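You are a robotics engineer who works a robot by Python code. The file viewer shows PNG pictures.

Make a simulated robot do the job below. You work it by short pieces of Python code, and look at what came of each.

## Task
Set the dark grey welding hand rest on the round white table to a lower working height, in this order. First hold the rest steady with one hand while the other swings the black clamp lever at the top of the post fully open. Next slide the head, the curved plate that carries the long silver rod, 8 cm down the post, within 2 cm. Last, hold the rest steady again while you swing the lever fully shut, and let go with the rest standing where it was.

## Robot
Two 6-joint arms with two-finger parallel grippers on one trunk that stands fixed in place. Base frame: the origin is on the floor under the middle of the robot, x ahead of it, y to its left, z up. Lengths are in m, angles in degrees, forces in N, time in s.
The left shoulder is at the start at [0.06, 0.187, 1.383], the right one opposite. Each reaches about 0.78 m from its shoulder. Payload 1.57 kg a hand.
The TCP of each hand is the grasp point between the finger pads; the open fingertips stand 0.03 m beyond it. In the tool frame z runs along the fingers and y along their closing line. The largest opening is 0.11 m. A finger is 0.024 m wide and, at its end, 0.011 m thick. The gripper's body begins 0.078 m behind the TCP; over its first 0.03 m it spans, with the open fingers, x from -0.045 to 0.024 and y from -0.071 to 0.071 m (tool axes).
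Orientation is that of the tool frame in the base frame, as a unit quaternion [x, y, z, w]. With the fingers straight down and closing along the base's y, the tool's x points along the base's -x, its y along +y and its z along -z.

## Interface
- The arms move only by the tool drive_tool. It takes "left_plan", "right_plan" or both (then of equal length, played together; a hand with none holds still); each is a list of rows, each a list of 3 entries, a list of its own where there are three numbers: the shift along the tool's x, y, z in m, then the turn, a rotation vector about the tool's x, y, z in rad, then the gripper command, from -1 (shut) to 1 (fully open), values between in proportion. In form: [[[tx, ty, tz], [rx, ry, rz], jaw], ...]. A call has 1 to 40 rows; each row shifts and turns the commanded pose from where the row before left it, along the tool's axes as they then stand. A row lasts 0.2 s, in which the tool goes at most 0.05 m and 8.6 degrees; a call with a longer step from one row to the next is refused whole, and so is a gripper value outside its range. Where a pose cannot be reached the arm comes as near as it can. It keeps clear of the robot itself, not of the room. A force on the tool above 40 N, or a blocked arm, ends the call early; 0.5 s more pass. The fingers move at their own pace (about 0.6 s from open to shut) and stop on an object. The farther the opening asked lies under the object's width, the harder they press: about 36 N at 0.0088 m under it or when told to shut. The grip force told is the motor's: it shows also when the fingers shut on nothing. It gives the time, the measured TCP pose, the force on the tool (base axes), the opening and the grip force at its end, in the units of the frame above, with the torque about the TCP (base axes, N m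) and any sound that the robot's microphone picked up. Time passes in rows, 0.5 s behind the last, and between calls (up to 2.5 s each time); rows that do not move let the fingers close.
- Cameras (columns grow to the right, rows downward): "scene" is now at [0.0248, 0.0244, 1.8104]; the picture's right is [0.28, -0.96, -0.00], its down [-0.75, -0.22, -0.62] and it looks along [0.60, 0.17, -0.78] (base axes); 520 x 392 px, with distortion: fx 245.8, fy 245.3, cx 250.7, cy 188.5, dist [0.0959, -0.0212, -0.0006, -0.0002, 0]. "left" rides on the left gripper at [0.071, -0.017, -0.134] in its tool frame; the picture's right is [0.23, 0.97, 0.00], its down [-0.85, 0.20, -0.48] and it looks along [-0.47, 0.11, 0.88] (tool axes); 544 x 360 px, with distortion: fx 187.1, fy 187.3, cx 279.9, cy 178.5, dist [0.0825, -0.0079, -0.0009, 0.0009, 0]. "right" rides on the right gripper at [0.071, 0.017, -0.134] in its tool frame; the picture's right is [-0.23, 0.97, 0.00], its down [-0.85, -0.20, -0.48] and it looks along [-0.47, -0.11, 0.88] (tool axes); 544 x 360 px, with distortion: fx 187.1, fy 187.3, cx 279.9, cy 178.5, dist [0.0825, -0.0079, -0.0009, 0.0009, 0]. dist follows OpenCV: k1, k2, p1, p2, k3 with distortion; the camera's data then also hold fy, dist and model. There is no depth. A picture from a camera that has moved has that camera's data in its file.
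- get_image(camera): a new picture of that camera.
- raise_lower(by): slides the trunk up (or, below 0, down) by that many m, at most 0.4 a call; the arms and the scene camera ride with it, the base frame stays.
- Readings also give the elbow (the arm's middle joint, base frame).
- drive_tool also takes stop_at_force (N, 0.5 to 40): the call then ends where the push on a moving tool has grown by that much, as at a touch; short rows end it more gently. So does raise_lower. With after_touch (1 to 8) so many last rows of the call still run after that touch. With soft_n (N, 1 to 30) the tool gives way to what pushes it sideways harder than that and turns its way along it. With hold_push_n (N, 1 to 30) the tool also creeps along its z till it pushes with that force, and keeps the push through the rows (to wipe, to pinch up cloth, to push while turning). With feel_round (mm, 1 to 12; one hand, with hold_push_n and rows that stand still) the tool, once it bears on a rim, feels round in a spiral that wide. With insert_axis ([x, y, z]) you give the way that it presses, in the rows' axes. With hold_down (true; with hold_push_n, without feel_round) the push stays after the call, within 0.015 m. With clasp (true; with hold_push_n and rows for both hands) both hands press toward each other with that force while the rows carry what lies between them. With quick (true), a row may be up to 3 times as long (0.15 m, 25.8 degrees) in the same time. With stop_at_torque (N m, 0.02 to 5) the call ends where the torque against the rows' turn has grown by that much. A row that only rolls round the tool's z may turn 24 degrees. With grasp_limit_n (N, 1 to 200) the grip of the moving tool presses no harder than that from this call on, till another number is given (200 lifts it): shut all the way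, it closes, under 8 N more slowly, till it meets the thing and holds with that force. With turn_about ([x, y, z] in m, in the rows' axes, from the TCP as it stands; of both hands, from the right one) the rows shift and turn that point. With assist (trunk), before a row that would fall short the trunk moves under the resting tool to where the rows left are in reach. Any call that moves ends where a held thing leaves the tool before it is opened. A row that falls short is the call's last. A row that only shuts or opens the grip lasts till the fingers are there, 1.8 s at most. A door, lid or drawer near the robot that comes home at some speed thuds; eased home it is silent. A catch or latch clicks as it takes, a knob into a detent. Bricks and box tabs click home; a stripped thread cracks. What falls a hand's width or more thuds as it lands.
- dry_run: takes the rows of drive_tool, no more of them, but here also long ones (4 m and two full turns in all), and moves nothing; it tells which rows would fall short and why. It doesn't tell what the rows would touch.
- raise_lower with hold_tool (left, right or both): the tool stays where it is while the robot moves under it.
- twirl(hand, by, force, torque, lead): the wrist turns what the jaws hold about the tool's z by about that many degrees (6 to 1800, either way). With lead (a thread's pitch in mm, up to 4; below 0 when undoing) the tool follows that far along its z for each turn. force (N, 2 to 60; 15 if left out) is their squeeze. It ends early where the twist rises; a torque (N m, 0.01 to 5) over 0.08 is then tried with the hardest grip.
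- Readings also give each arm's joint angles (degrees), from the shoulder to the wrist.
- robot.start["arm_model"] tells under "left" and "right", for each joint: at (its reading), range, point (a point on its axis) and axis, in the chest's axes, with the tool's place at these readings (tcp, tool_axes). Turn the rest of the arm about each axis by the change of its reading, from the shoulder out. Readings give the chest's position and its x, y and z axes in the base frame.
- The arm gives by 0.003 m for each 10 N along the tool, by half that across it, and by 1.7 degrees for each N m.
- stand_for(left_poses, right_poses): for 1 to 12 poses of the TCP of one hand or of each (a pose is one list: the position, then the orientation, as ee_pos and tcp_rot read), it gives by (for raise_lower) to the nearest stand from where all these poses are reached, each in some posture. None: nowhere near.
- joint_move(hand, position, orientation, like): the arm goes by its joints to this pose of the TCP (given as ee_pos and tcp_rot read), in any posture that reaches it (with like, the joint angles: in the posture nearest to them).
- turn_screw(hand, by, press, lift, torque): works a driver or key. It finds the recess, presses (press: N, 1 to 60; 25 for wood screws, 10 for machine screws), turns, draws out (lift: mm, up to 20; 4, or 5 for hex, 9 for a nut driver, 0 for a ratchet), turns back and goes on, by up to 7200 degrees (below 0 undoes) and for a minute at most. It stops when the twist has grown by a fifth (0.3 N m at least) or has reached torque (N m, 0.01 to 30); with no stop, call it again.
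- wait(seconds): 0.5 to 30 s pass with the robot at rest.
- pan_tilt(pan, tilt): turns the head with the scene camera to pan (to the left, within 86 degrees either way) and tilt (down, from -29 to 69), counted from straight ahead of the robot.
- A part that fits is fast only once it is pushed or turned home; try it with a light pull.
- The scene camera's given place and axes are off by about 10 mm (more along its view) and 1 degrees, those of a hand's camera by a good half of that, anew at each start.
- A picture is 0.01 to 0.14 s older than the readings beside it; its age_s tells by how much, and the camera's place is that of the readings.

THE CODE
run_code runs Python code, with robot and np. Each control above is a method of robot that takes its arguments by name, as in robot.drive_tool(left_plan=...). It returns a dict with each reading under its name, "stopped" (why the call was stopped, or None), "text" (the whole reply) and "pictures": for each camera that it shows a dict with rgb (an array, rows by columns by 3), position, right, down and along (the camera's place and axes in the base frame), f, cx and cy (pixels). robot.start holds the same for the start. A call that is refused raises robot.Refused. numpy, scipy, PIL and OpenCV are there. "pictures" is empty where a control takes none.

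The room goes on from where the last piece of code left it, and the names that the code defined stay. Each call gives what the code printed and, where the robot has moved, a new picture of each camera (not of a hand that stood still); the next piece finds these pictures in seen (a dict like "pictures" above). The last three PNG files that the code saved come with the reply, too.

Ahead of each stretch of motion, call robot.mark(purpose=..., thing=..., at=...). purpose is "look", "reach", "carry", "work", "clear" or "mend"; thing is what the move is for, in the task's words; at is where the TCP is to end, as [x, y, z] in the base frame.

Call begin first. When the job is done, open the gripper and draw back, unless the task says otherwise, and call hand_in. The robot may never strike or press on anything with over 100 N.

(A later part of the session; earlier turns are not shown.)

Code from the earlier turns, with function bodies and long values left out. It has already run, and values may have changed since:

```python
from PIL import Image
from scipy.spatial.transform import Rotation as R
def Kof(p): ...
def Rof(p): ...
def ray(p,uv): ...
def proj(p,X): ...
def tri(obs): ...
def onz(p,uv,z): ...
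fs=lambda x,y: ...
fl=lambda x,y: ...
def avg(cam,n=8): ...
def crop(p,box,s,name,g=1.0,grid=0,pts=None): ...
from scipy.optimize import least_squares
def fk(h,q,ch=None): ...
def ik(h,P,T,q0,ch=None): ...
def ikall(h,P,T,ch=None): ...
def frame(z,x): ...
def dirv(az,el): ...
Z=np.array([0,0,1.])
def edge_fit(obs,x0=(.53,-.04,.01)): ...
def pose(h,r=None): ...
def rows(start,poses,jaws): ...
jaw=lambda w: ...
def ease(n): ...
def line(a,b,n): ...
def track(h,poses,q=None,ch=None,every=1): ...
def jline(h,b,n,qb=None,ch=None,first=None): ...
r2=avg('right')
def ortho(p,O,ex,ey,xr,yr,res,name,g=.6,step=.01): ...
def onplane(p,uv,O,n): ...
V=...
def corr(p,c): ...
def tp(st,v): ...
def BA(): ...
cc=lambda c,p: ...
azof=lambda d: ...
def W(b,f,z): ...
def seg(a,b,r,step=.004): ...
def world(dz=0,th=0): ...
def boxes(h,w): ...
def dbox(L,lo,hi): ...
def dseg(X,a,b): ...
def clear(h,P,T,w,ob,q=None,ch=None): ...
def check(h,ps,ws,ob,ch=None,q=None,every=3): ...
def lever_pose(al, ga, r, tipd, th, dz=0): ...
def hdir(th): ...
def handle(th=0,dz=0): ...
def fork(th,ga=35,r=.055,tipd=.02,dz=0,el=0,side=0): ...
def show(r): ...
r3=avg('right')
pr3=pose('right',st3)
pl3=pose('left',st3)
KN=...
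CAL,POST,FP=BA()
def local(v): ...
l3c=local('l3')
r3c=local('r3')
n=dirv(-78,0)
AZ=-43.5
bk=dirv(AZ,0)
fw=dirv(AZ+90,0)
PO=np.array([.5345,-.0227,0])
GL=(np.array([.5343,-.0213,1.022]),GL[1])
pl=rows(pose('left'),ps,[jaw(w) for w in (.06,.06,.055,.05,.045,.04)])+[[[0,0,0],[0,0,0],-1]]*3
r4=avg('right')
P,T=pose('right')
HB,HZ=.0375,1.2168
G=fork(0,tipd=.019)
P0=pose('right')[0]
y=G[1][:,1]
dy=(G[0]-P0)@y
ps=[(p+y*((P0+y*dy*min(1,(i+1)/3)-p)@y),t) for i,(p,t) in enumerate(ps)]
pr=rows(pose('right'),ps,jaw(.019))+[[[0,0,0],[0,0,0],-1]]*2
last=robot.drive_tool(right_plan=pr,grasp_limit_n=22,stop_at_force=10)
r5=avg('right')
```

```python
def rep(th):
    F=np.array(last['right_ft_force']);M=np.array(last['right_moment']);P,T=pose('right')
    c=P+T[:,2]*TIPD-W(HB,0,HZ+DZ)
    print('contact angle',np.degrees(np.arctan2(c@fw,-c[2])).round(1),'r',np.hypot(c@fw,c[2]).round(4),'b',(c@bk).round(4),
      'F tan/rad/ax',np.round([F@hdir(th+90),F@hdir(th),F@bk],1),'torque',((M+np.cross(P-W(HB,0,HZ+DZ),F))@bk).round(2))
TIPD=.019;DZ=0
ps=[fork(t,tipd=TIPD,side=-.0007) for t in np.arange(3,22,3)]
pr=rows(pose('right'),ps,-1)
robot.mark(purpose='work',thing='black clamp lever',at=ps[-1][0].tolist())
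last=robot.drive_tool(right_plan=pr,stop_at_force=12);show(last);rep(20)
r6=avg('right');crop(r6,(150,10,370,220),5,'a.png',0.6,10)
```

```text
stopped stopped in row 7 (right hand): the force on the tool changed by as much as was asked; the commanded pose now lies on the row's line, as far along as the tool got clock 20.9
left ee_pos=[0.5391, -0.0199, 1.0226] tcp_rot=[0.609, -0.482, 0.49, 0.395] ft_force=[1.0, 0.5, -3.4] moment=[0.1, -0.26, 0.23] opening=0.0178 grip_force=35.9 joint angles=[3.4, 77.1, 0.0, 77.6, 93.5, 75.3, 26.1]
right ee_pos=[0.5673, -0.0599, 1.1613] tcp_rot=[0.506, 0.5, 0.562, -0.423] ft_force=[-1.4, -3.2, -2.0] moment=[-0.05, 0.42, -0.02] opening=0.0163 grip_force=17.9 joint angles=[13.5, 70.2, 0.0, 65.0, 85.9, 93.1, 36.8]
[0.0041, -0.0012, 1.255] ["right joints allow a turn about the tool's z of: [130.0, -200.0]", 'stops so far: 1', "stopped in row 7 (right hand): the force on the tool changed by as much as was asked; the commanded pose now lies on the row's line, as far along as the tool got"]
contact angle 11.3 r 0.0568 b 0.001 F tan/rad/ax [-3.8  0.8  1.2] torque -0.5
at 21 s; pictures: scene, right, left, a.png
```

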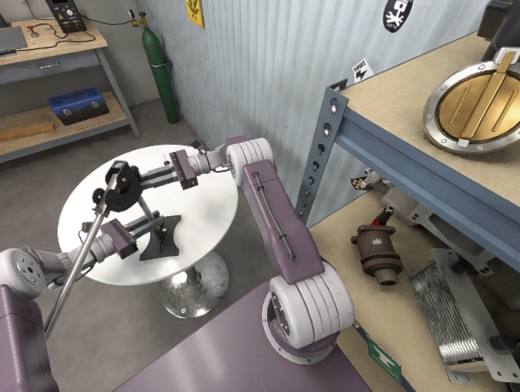

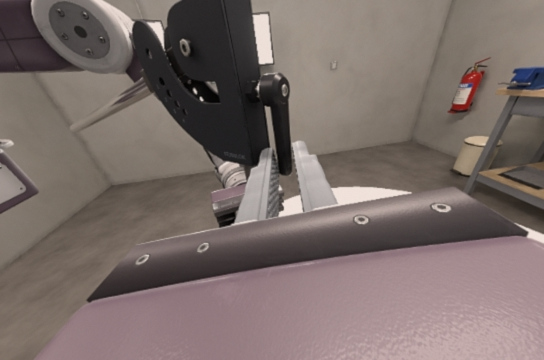

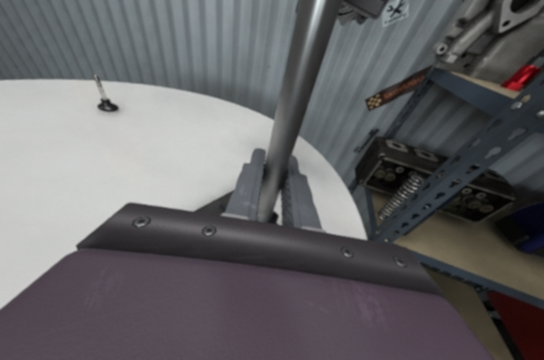

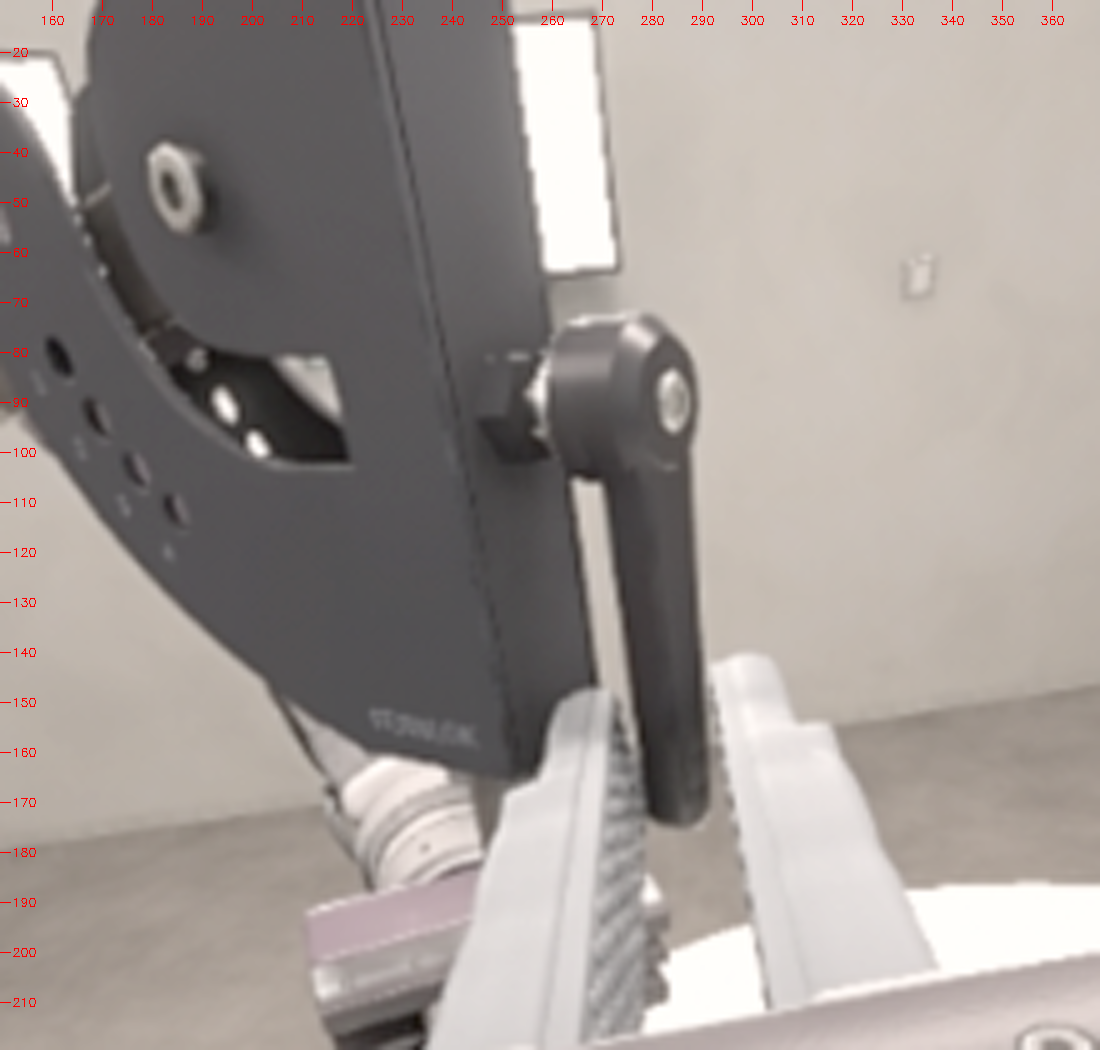

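```python
PO0=PO.copy();AZ0=AZ;B0=np.array([bk,fw,Z])
MOD={n:B0@(FP[n]-PO0) for n in ('bolt','h0','h1','h2','h3','h4','screw','slot_t','slot_b','rodend','tip','hA','hB','hC','cA','cB','cC','cD')}
print({k:v.round(4).tolist() for k,v in MOD.items()})
def headfit(obs,tilt=True,prior=None):
    def X(x,m):
        Rm=R.from_rotvec([x[4],x[5],0]).as_matrix()@R.from_euler('z',AZ0+x[3],degrees=True).as_matrix()
        return PO0+[x[0],x[1],1.2168+x[2]]+Rm@(m-[0,0,1.2168])
    def f(x): return np.r_[np.concatenate([proj(p,X(x,MOD[n]))[0]-uv for p,n,uv in obs]),x[4:]*(10 if tilt else 1e3)]
    s=least_squares(f,np.zeros(6),x_scale=[.01,.01,.01,1,.01,.01]);print('dx,dy,dz',s.x[:3],'yaw',s.x[3].round(1),'tilt',np.degrees(s.x[4:]).round(1),'res',np.abs(s.fun).max().round(1),'hub',X(s.x,np.array([HB,0,1.2168])))
    return s.x
c=cc('right',r5);_=headfit([(c,'screw',(274,92)),(c,'slot_t',(211.5,93.3)),(c,'slot_b',(217.5,113)),(c,'bolt',(180,66)),(c,'rodend',(110,153))])
c=cc('right',r6);x6=headfit([(c,'screw',(284.3,90)),(c,'slot_t',(216,80.5)),(c,'slot_b',(220,102.5)),(c,'bolt',(184,47.3)),(c,'h1',(161,81)),(c,'h2',(168.5,92.7)),(c,'h3',(176.5,103)),(c,'h4',(184.7,111.3)),(c,'rodend',(72,130))])
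print(B0@(onplane(c,(285.3,174),PO0+x6[:3]+HB*dirv(AZ0+x6[3],0),dirv(AZ0+x6[3],0))-PO0))
```

```text
{'bolt': [-0.027, -0.0179, 1.2471], 'h0': [-0.0825, -0.0136, 1.2488], 'h1': [-0.0791, -0.0142, 1.2279], 'h2': [-0.0743, -0.0144, 1.2184], 'h3': [-0.0678, -0.0146, 1.2102], 'h4': [-0.0599, -0.0146, 1.2028], 'screw': [0.0427, -0.0008, 1.2172], 'slot_t': [-0.009, -0.0136, 1.225], 'slot_b': [-0.0094, -0.014, 1.2098], 'rodend': [-0.5089, 0.0011, 1.1454], 'tip': [0.0365, -0.0006, 1.1498], 'hA': [-0.0558, -0.0549, 0.9202], 'hB': [-0.0768, 0.0219, 0.9199], 'hC': [0.0749, -0.0212, 0.92], 'cA': [-0.0611, -0.0784, 0.919], 'cB': [-0.0934, 0.0396, 0.9179], 'cC': [0.092, -0.0391, 0.9184], 'cD': [0.0613, 0.0805, 0.918]}
dx,dy,dz [-0.0002 -0.0001  0.0003] yaw -0.3 tilt [-0.7  0.9] res 0.8 hub [ 0.5614 -0.0487  1.217 ]
dx,dy,dz [0.0064 0.0059 0.0011] yaw 3.3 tilt [-0.4  0.4] res 1.2 hub [ 0.5695 -0.041   1.2179]
[0.038  0.0095 1.1499]
at 21 s; pictures: none, as the robot has not moved
```

```python
def setframe(hub,yaw):
    global AZ,bk,fw,PO,HZ
    AZ=AZ0+yaw;bk=dirv(AZ,0);fw=dirv(AZ+90,0);PO=np.array([hub[0],hub[1],0])-HB*bk
setframe([.5695,-.041],3)
ps=[fork(t,ga=32,tipd=TIPD) for t in np.arange(-1,-27,-3.5)]
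ps[0]=(ps[0][0],fork(6,ga=32)[1])
pr=rows(pose('right'),ps,-1)
robot.mark(purpose='work',thing='black clamp lever',at=ps[-1][0].tolist())
last=robot.drive_tool(right_plan=pr,stop_at_force=15);show(last);rep(-25)
r7=avg('right');crop(r7,(100,0,340,220),5,'a.png',0.6,10)
```

```text
stopped stopped in row 7 (right hand): the force on the tool changed by as much as was asked; the commanded pose now lies on the row's line, as far along as the tool got clock 22.8
left ee_pos=[0.5363, -0.0239, 1.0221] tcp_rot=[0.603, -0.487, 0.492, 0.397] ft_force=[1.1, 0.5, 0.7] moment=[0.13, -0.1, 0.11] opening=0.0176 grip_force=35.9 joint angles=[3.0, 77.4, 0.0, 77.4, 93.3, 75.7, 25.6]
right ee_pos=[0.5603, -0.0679, 1.1615] tcp_rot=[0.559, 0.433, 0.522, -0.477] ft_force=[-0.5, -1.4, -3.2] moment=[-0.17, -0.37, -0.15] opening=0.0153 grip_force=18.9 joint angles=[14.6, 68.5, 0.0, 69.6, 86.3, 93.2, 46.4]
[0.0046, -0.0013, 1.2551] ["right joints allow a turn about the tool's z of: [120.0, -220.0]", 'stops so far: 1', "stopped in row 7 (right hand): the force on the tool changed by as much as was asked; the commanded pose now lies on the row's line, as far along as the tool got"]
contact angle -10.3 r 0.0562 b 0.0008 F tan/rad/ax [0.1 3.5 0.5] torque 0.12
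at 23 s; pictures: scene, right, left, a.png
```

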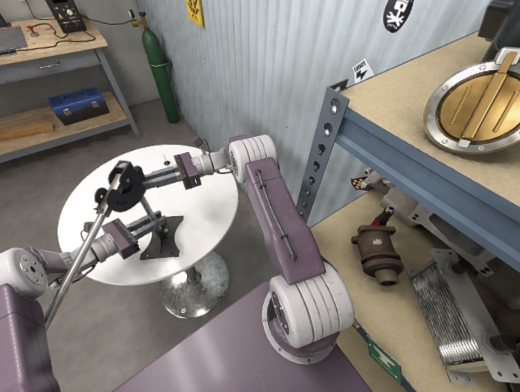

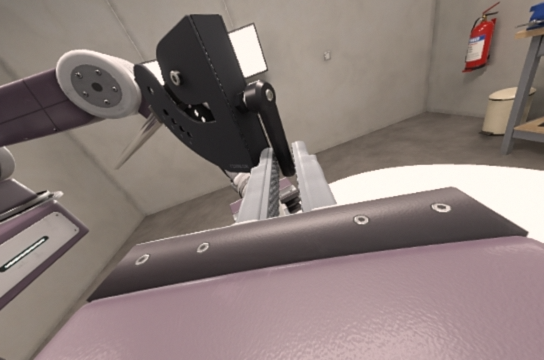

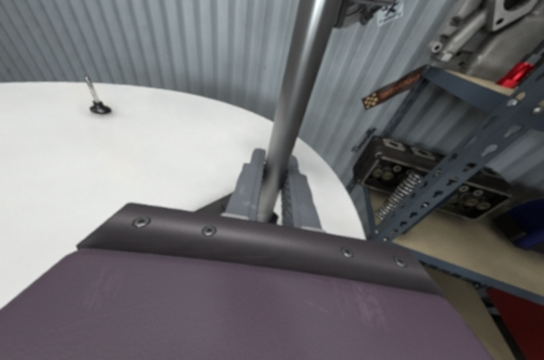

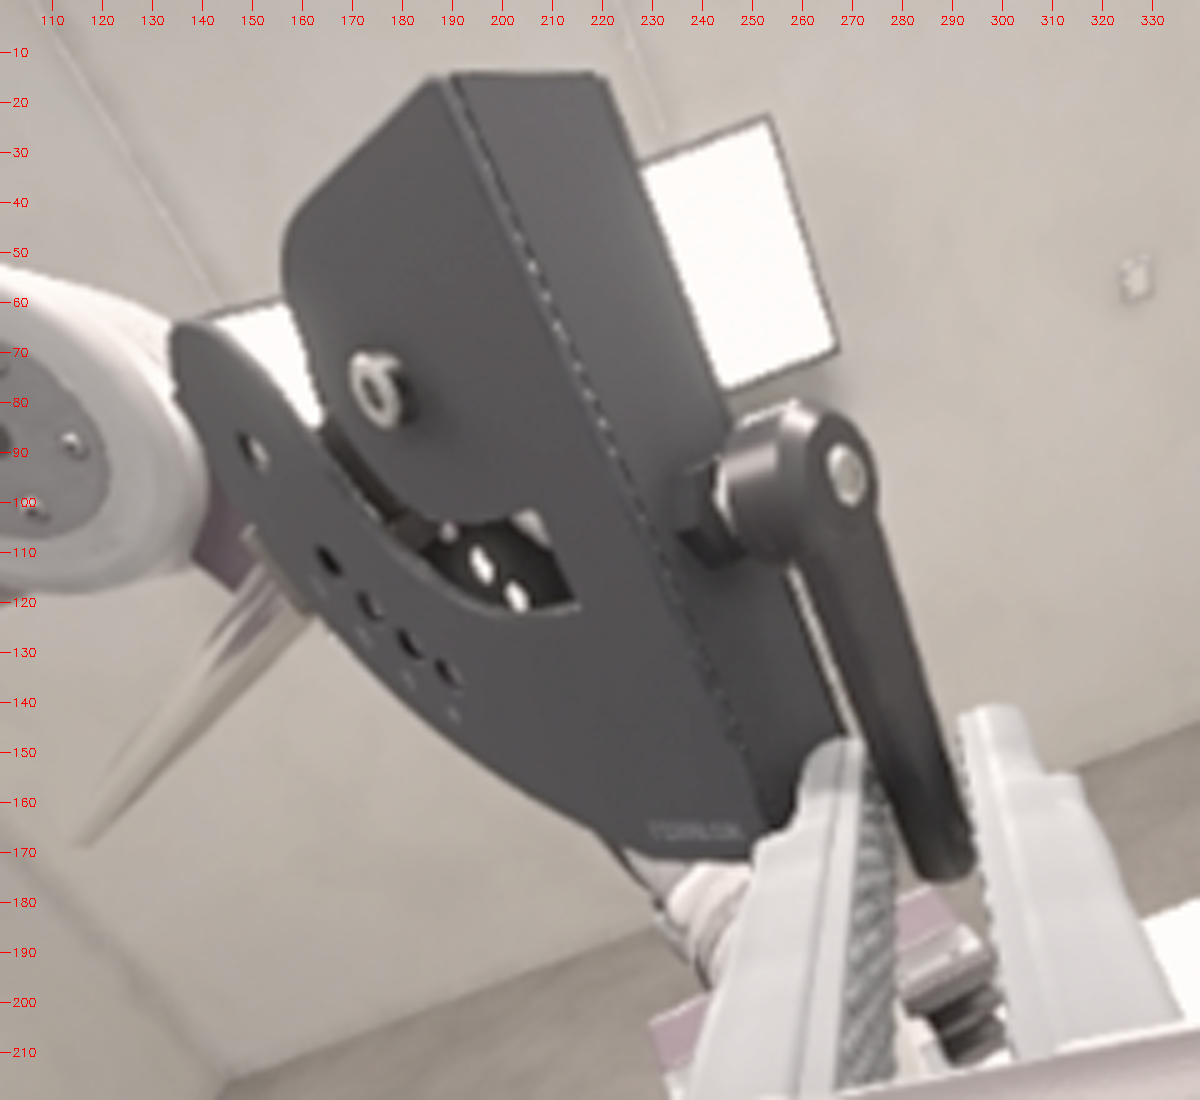

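```python
c7=cc('right',r7);x7=headfit([(c7,'screw',(269,94.5)),(c7,'slot_t',(207,101)),(c7,'slot_b',(215.3,120.5)),(c7,'bolt',(174.3,77.5)),(c7,'h0',(150,90)),(c7,'h1',(165.3,111.5)),(c7,'h2',(173.3,120.5)),(c7,'h3',(181,128)),(c7,'h4',(189,134)),(c7,'rodend',(115,168.5))])
c5=cc('right',r5);c6=cc('right',r6)
x5=headfit([(c5,'screw',(274,92)),(c5,'slot_t',(211.5,93.3)),(c5,'slot_b',(217.5,113)),(c5,'bolt',(180,66)),(c5,'rodend',(110,153))])
def headframe(x):
    Rm=R.from_rotvec([x[4],x[5],0]).as_matrix()@R.from_euler('z',AZ0+x[3],degrees=True).as_matrix()
    return PO0+[x[0],x[1],1.2168+x[2]]+Rm@[HB,0,0],Rm
ims=[]
for c,x in ((c5,x5),(c6,x6),(c7,x7)):
    O,Rm=headframe(x);d=O-c['position'];ex=np.cross(d,Rm[:,2]);ex/=np.linalg.norm(ex)
    ortho(c,O,ex,Rm[:,2],(-.035,.02),(-.08,.02),.00011,'t.png',.5);ims.append(np.array(Image.open('t.png')))
Image.fromarray(np.hstack(ims)).save('t.png')
```

```text
dx,dy,dz [ 0.0032 -0.0015  0.001 ] yaw 0.1 tilt [-0.3  0.4] res 0.9 hub [ 0.565  -0.05    1.2178]
dx,dy,dz [-0.0002 -0.0001  0.0003] yaw -0.3 tilt [-0.7  0.9] res 0.8 hub [ 0.5614 -0.0487  1.217 ]
at 23 s; pictures: t.png
```

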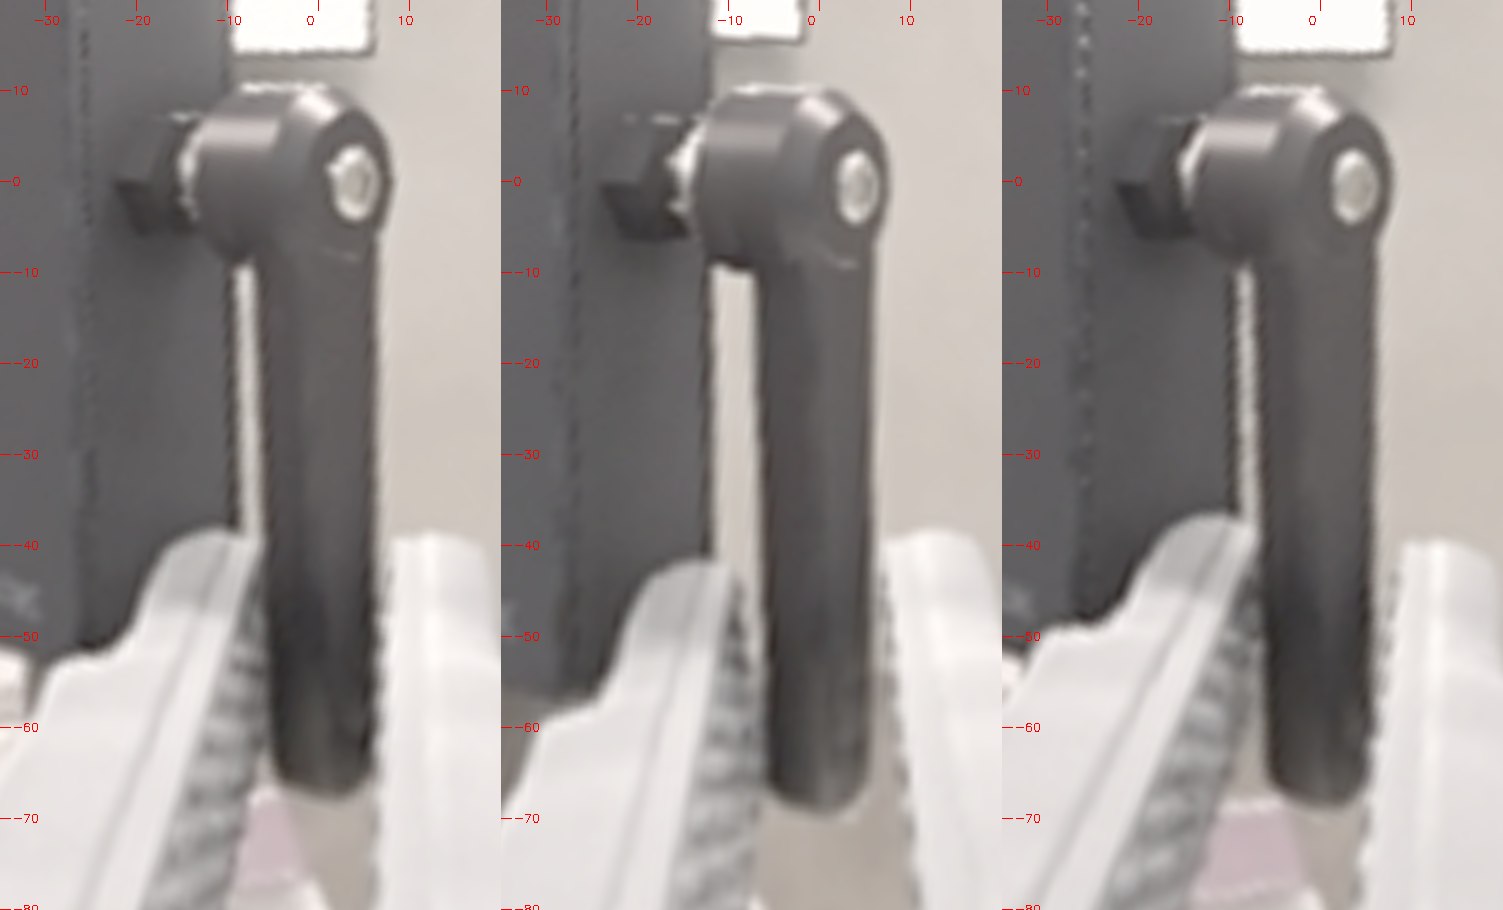

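```python
setframe([.565,-.05],0)
P,T=pose('right');C0=P+T[:,2]*TIPD
T0=fork(2,ga=33)[1]
cmd=pose('right')
def go(ps,j=-1,**k):
    global last,cmd
    last=robot.drive_tool(right_plan=rows(cmd,ps,j),**k)
    cmd=pose('right') if last['stopped'] else ps[-1]
def brief():
    P,T=pose('right');Bm=np.array([bk,fw,Z])
    print(last['stopped'],'| dC',(Bm@(P+T[:,2]*TIPD-C0)*1000).round(1),'F',(Bm@last['right_ft_force']).round(1),'M',(Bm@last['right_moment']).round(2),'w',last['right_opening'],'| L',last['left_ee_pos'],(Bm@last['left_ft_force']).round(1),(Bm@last['left_moment']).round(2),[l for l in last['text'].split('\n') if not l.startswith(('left','right','clock','chest','trunk','head','stop'))])
robot.mark(purpose='work',thing='black clamp lever',at=(C0+.015*fw-T0[:,2]*TIPD).tolist())
for s in (.005,.010,.015):
    go([(C0+s*fw-T0[:,2]*TIPD,T0)],grasp_limit_n=200);brief()
    if last['stopped'] or np.linalg.norm(last['right_ft_force'])>15: break
r8=avg('right');crop(r8,(60,0,340,220),4.5,'a.png',0.6,10)
```

```text
None | dC [-0.8  4.3  1.8] F [ 3.2 -5.7 -2.4] M [-0.07  0.03 -0.07] w 0.0139 | L [0.5368, -0.023, 1.0222] [-0.6  4.1 -0.4] [-0.17 -0.07  0.21] []
None | dC [-1.8  7.9  1.8] F [  1.4 -10.3   0.6] M [-0.08  0.09 -0.09] w 0.0139 | L [0.5385, -0.0221, 1.0239] [1.8 8.5 0.5] [-0.47  0.08  0.19] []
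None | dC [-1.9 12.   2.4] F [ -1.9 -14.    2.1] M [-0.05  0.08 -0.04] w 0.0139 | L [0.5392, -0.0205, 1.0236] [ 2.9 14.4 -2.5] [-0.69  0.24  0.17] []
at 25 s; pictures: scene, right, left, a.png
```

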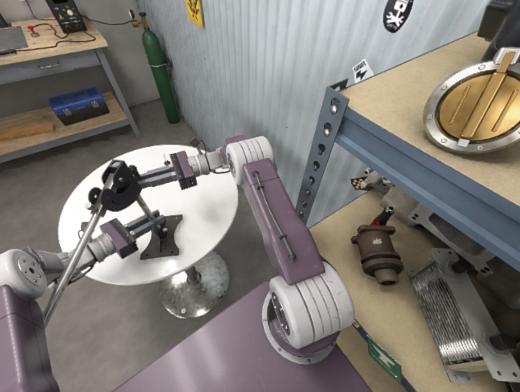

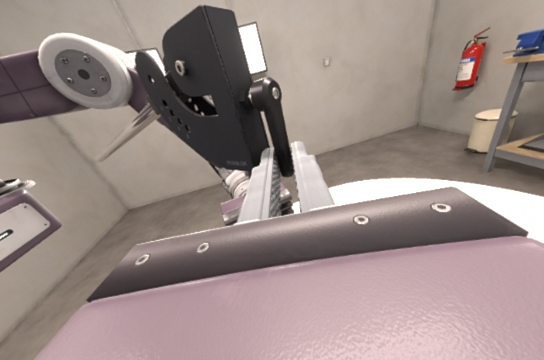

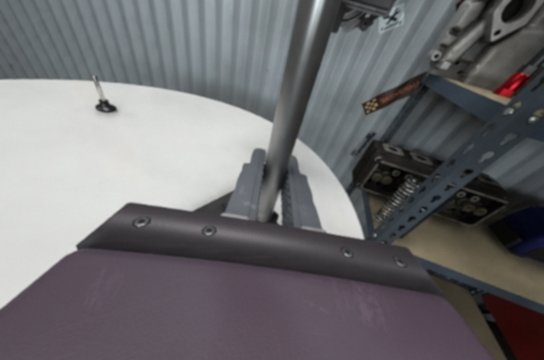

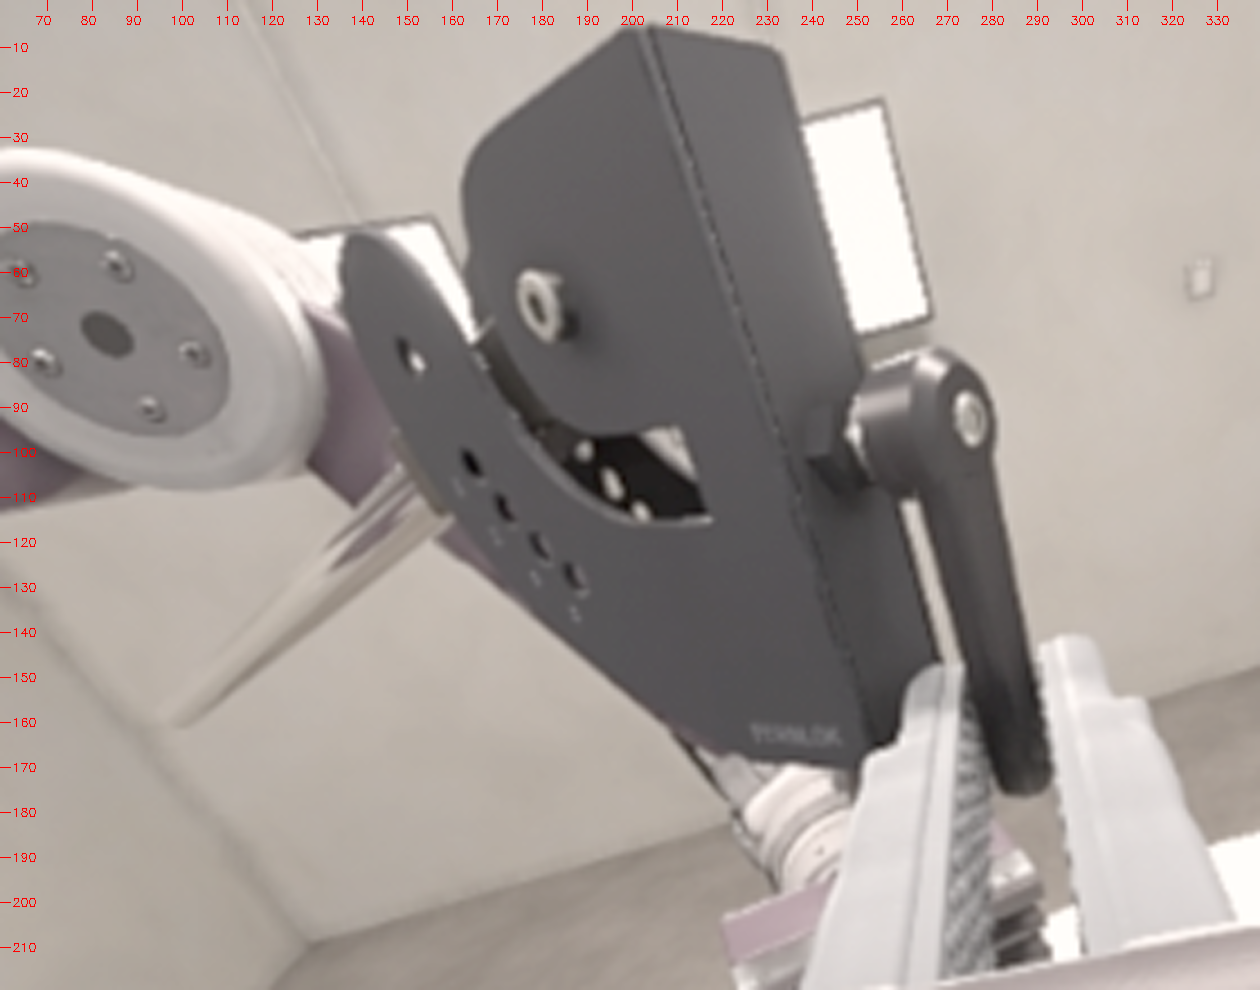

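```python
c8=cc('right',r8);x8=headfit([(c8,'screw',(275,92.7)),(c8,'slot_t',(211,94)),(c8,'slot_b',(217.7,115)),(c8,'bolt',(179.2,67.5)),(c8,'h0',(150.7,78.8)),(c8,'h1',(164,102.3)),(c8,'h2',(171.5,112.3)),(c8,'h3',(179.3,120.7)),(c8,'h4',(187,127.5)),(c8,'rodend',(98,159.5))])
O,Rm=headframe(x8);d=O-c8['position'];ex=np.cross(d,Rm[:,2]);ex/=np.linalg.norm(ex)
ortho(c8,O,ex,Rm[:,2],(-.035,.02),(-.08,.02),.00011,'t.png',.5)
Image.fromarray(np.hstack([ims[0],np.array(Image.open('t.png'))])).save('t.png')
sc8=avg('scene');crop(sc8,(70,140,230,280),7,'b.png',.7,10)
```

```text
dx,dy,dz [0.01   0.0091 0.003 ] yaw 1.1 tilt [-1.6  1.2] res 1.0 hub [ 0.5722 -0.0389  1.2199]
at 25 s; pictures: t.png, b.png
```

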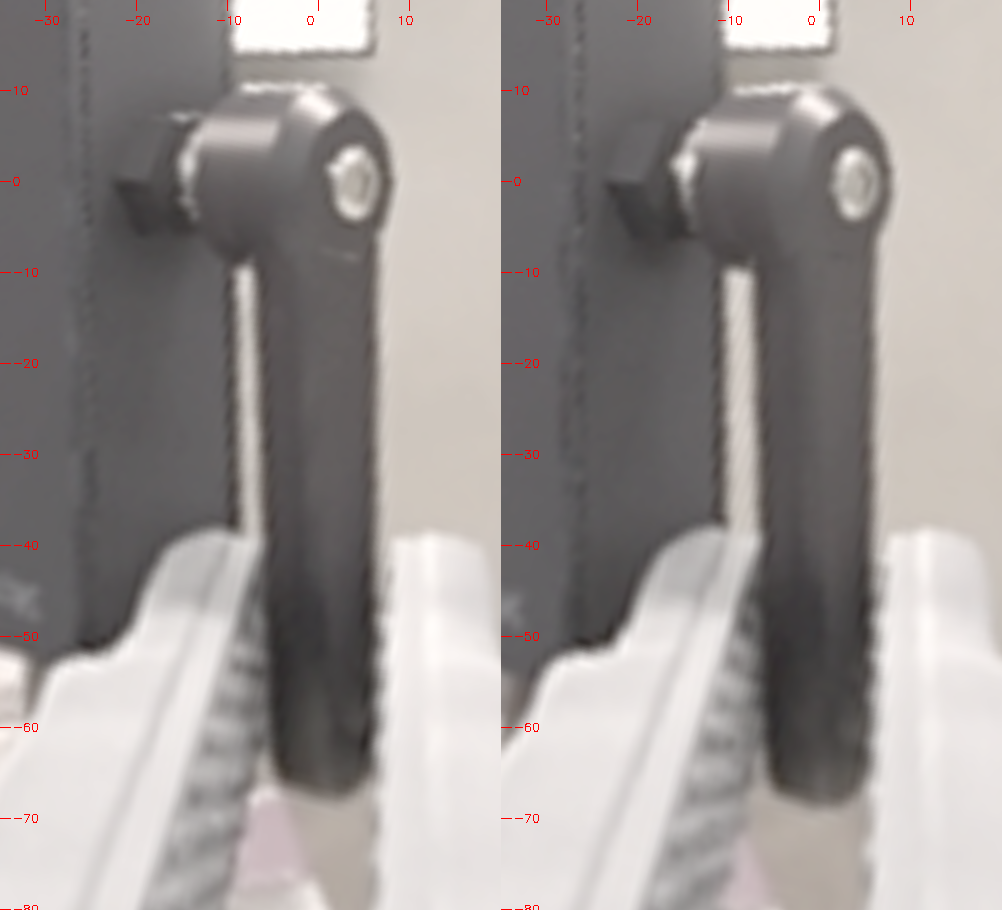

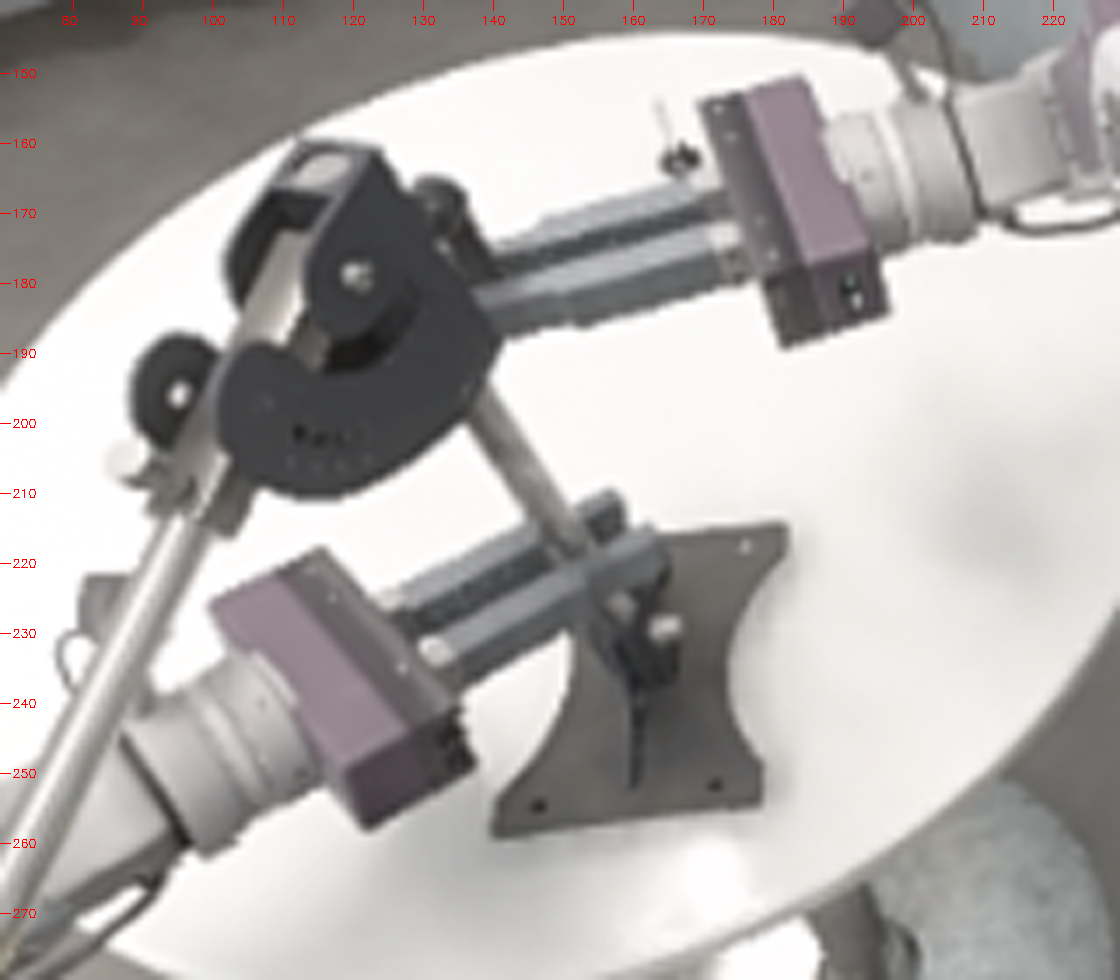

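```python
T1=fork(-2,ga=33)[1]
robot.mark(purpose='work',thing='black clamp lever',at=(C0-.02*fw-T1[:,2]*TIPD).tolist())
go(line(cmd,(C0-.008*fw-T1[:,2]*TIPD,T1),4));brief()
for s in (-.013,-.018):
    if last['stopped'] or np.linalg.norm(last['right_ft_force'])>15: break
    go([(C0+s*fw-T1[:,2]*TIPD,T1)]);brief()
r9=avg('right');crop(r9,(60,0,340,220),4.5,'a.png',0.6,10)
```

```text
None | dC [ 0.3 -2.8  1.2] F [ 4.8 11.5 -1.2] M [ 0.25 -0.38 -0.46] w 0.0138 | L [0.5363, -0.0265, 1.0229] [ 0.4 -7.2 -0.8] [ 0.26 -0.08 -0.02] []
None | dC [ 1.  -7.4  2.4] F [ 7.6 15.8  2.4] M [ 0.26 -0.39 -0.49] w 0.0138 | L [0.5342, -0.028, 1.0238] [  0.7 -12.3   1.2] [ 0.45 -0.2  -0.04] []
at 27 s; pictures: scene, right, left, a.png
```

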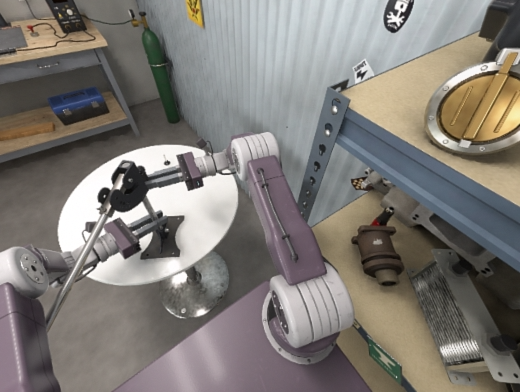

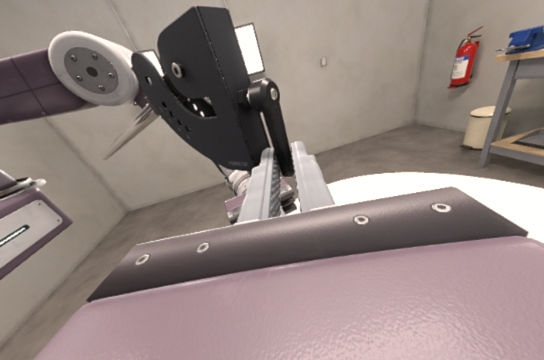

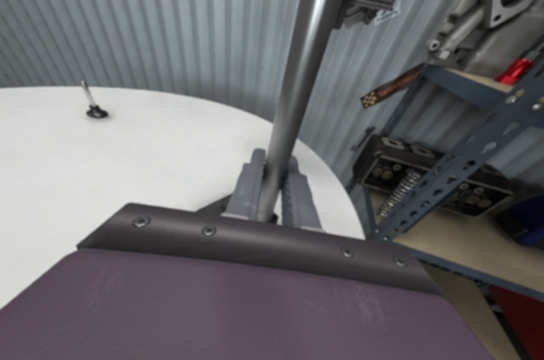

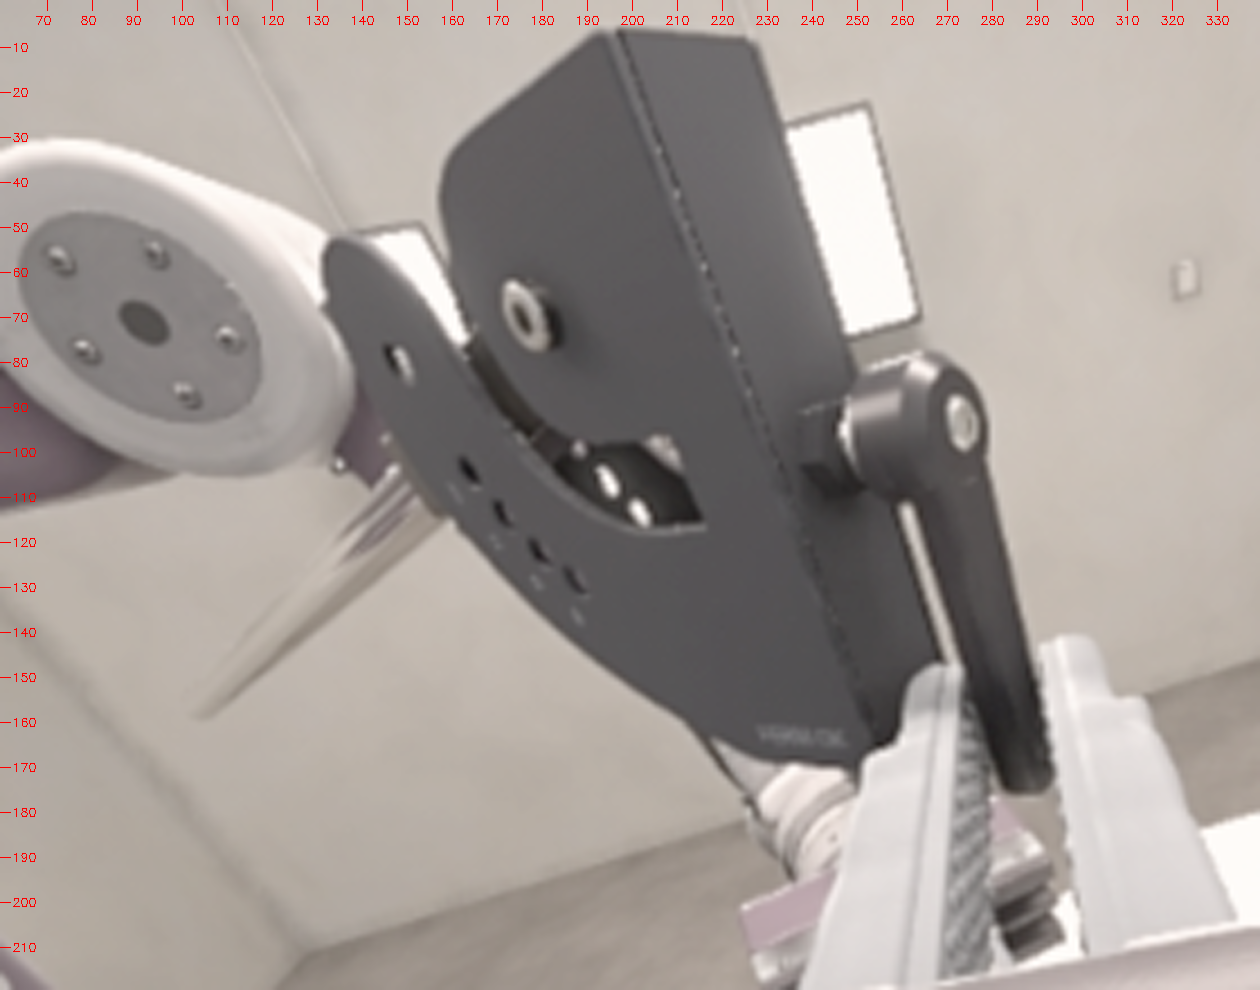

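```python
c9=cc('right',r9);x9=headfit([(c9,'screw',(273.3,93.7)),(c9,'slot_t',(209,96)),(c9,'slot_b',(216.3,116.7)),(c9,'bolt',(176,69.5)),(c9,'h0',(148,80.3)),(c9,'h1',(163.5,104)),(c9,'h2',(171.2,113.7)),(c9,'h3',(179.3,122)),(c9,'h4',(187,128.5)),(c9,'rodend',(103,158.5))])
def strip(c,x,O=None):
    O,Rm=headframe(x);d=O-c['position'];ex=np.cross(d,Rm[:,2]);ex/=np.linalg.norm(ex)
    ortho(c,O,ex,Rm[:,2],(-.035,.02),(-.08,.06),.00015,'t.png',1.0);return np.array(Image.open('t.png'))
A=[strip(c,x) for c,x in ((c5,x5),(c6,x6),(c7,x7),(c8,x8),(c9,x9))]
def edge(a,zs,x0,x1):
    g=a.astype(float).mean(2);out=[]
    for z in zs:
        row=g[int((.06-z)/.00015)];i0,i1=int((x0+.035)/.00015),int((x1+.035)/.00015)
        d=np.clip(np.diff(row[i0:i1]),0,None)**2;out.append(-.035+(i0+.5+(d*np.arange(len(d))).sum()/d.sum())*.00015)
    return np.array(out)
for a in A:
    z1=np.arange(-.036,-.010,.0005);z2=np.r_[np.arange(-.034,-.012,.0005),np.arange(.047,.053,.0003)]
    e1=edge(a,z1,.003,.010);e2=edge(a,z2,-.014,-.007)
    print(np.degrees(np.polyfit(z1,e1,1)[0]-np.polyfit(z2,e2,1)[0]).round(2),(e1.mean()-edge(a,np.arange(-.002,.002,.0003),.0068,.012).mean()).round(5))
Image.fromarray(np.hstack([(255*(a/255.)**.5).astype(np.uint8) for a in (A[0],A[3],A[4])])).save('t.png')
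```

```text
dx,dy,dz [-0.0018 -0.0095  0.0019] yaw -0.5 tilt [ 0.5 -0.3] res 0.8 hub [ 0.5597 -0.0582  1.2186]
code33:11: RuntimeWarning: invalid value encountered in scalar divide
  d=np.clip(np.diff(row[i0:i1]),0,None)**2;out.append(-.035+(i0+.5+(d*np.arange(len(d))).sum()/d.sum())*.00015)
nan -0.0016
nan -0.00175
2.43 -0.00177
nan -0.00187
nan -0.00174
at 27 s; pictures: t.png
```

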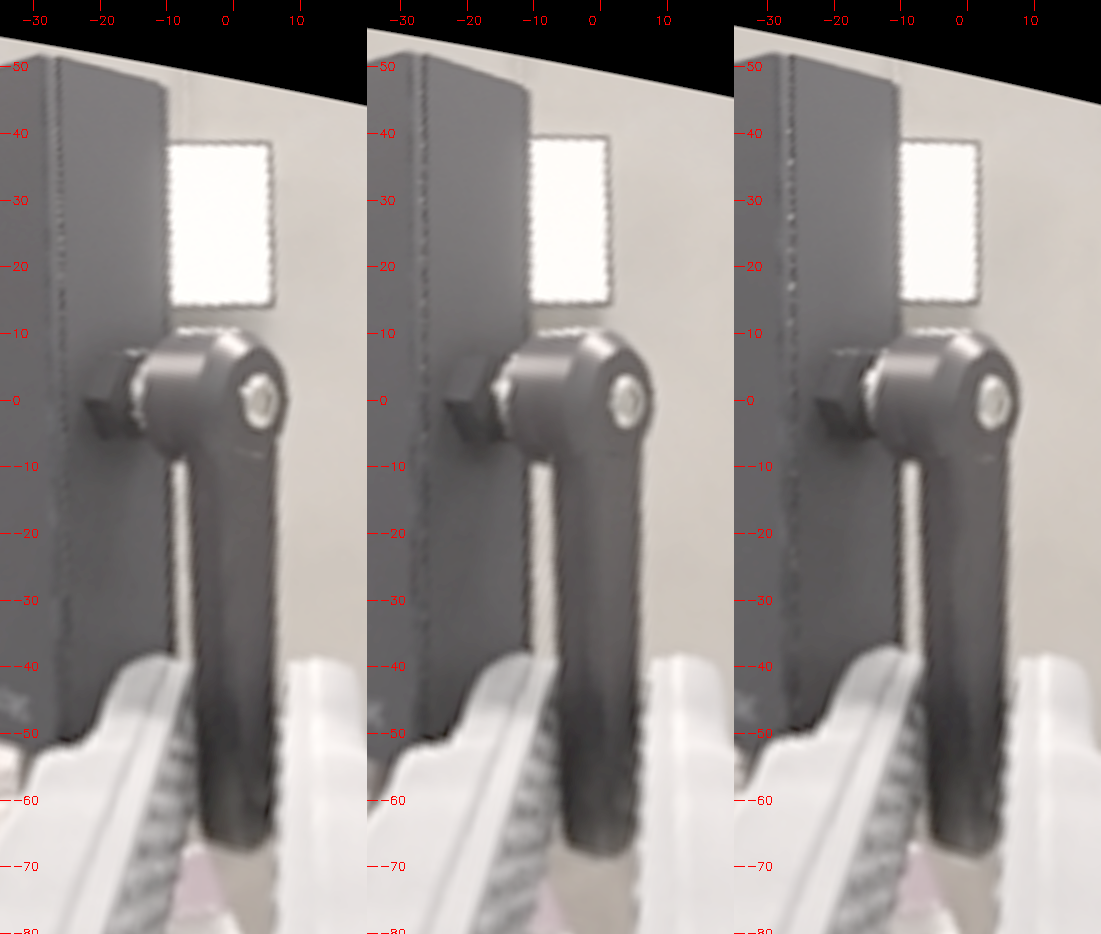

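```python
Tg=fork(0,ga=34)[1]
def rig(s,phi,up=0,b=0):
    T=R.from_rotvec(bk*np.radians(phi)).as_matrix()@Tg
    return C0+s*fw+up*Z+b*bk-T[:,2]*TIPD,T
robot.mark(purpose='work',thing='black clamp lever',at=rig(.026,8)[0].tolist())
go(line(cmd,rig(.016,4),5));brief()
for s,phi in ((.021,6),(.026,8)):
    if last['stopped'] or np.linalg.norm(last['right_ft_force'])>22: break
    go([rig(s,phi)]);brief()
r10=avg('right');crop(r10,(60,0,340,220),4.5,'a.png',0.6,10)
```

```text
None | dC [-0.9 12.4  3.5] F [ -3.2 -15.2   5.9] M [-0.17  0.36 -0.01] w 0.0138 | L [0.54, -0.02, 1.0231] [ 4.7 15.4 -3. ] [-0.62  0.17  0.1 ] []
None | dC [-3.7 16.4  4. ] F [ -2.3 -16.4   6.2] M [-0.08  0.43  0.04] w 0.013 | L [0.5406, -0.0189, 1.0246] [ 3.7 17.2 -1.1] [-0.76  0.26  0.17] []
None | dC [-5.3 22.3  4.1] F [ -3.9 -18.6   6. ] M [-0.12  0.34  0.19] w 0.013 | L [0.5409, -0.0175, 1.0257] [ 3.7 18.5 -0.5] [-0.88  0.31  0.16] []
at 29 s; pictures: scene, right, left, a.png
```

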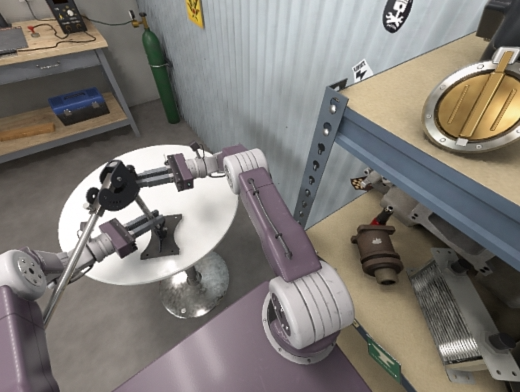

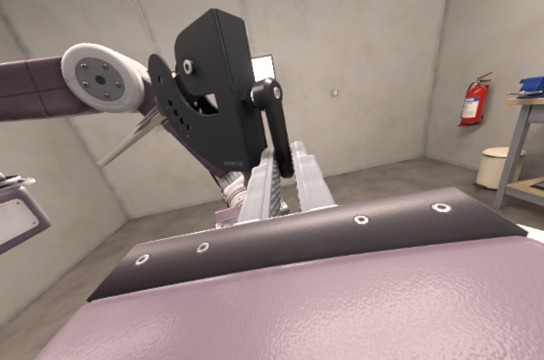

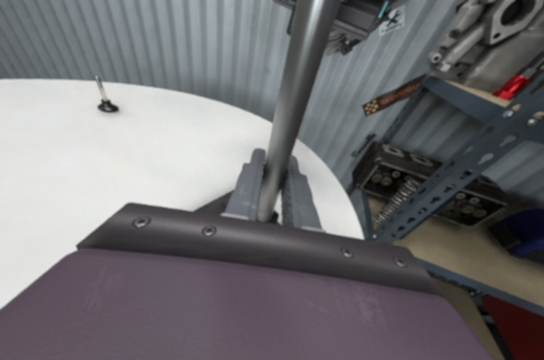

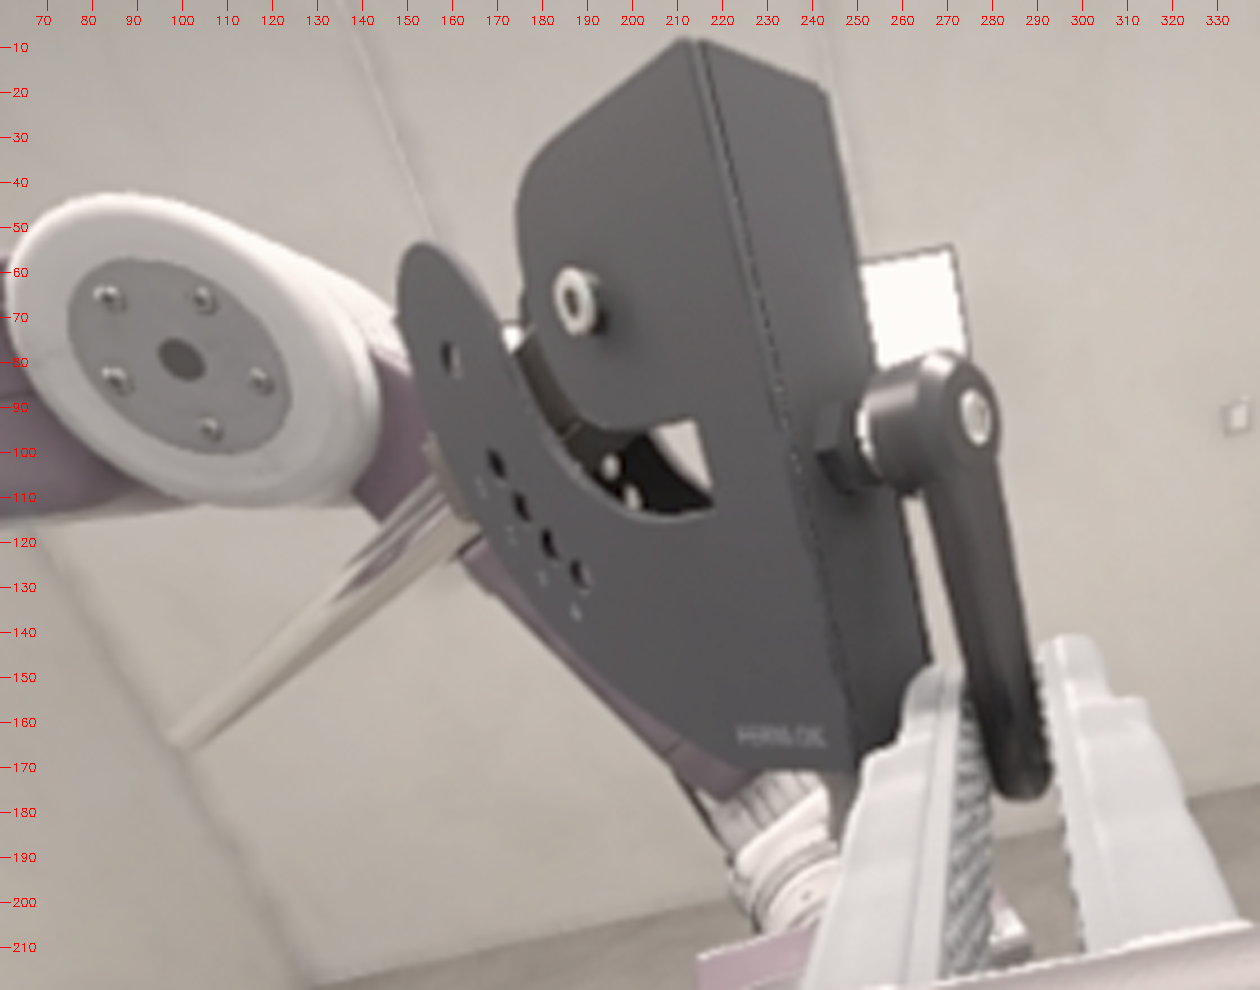

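```python
c10=cc('right',r10);x10=headfit([(c10,'screw',(276.5,92)),(c10,'slot_t',(214.5,92.3)),(c10,'slot_b',(218.3,112.7)),(c10,'bolt',(186.7,66)),(c10,'h0',(159.5,79.3)),(c10,'h1',(169.7,102.5)),(c10,'h2',(175.3,112.2)),(c10,'h3',(181.7,120.3)),(c10,'h4',(188.5,127)),(c10,'rodend',(99,165))])
def lever_angle(c,x,uv):
    O,Rm=headframe(x);X=Rm.T@(onplane(c,uv,O,Rm[:,0])-O)
    s=least_squares(lambda t:proj(c,O+Rm@np.array([0,np.sin(t[0]),-np.cos(t[0])])*.066)[0]-uv,[np.arctan2(X[1],-X[2])])
    return np.degrees(s.x[0]).round(1),s.fun.round(1),X
print(lever_angle(c10,x10,(286.5,174.5)),lever_angle(c8,x8,(287,173.5)),lever_angle(c9,x9,(287.7,173.5)))
Image.fromarray(np.hstack([(255*(a/255.)**.5).astype(np.uint8) for a in (A[0],A[3],strip(c10,x10))])).save('t.png')
```

```text
dx,dy,dz [0.0118 0.0152 0.0034] yaw 2.4 tilt [-2.5  1.2] res 0.8 hub [ 0.5746 -0.0322  1.2206]
(np.float64(3.3), array([0.4, 0.5]), array([-0.    ,  0.0034, -0.0652])) (np.float64(-0.4), array([0.5, 0.6]), array([ 0.    , -0.0011, -0.0651])) (np.float64(-0.5), array([0.6, 0.6]), array([ 0.    , -0.0012, -0.065 ]))
at 29 s; pictures: t.png
```

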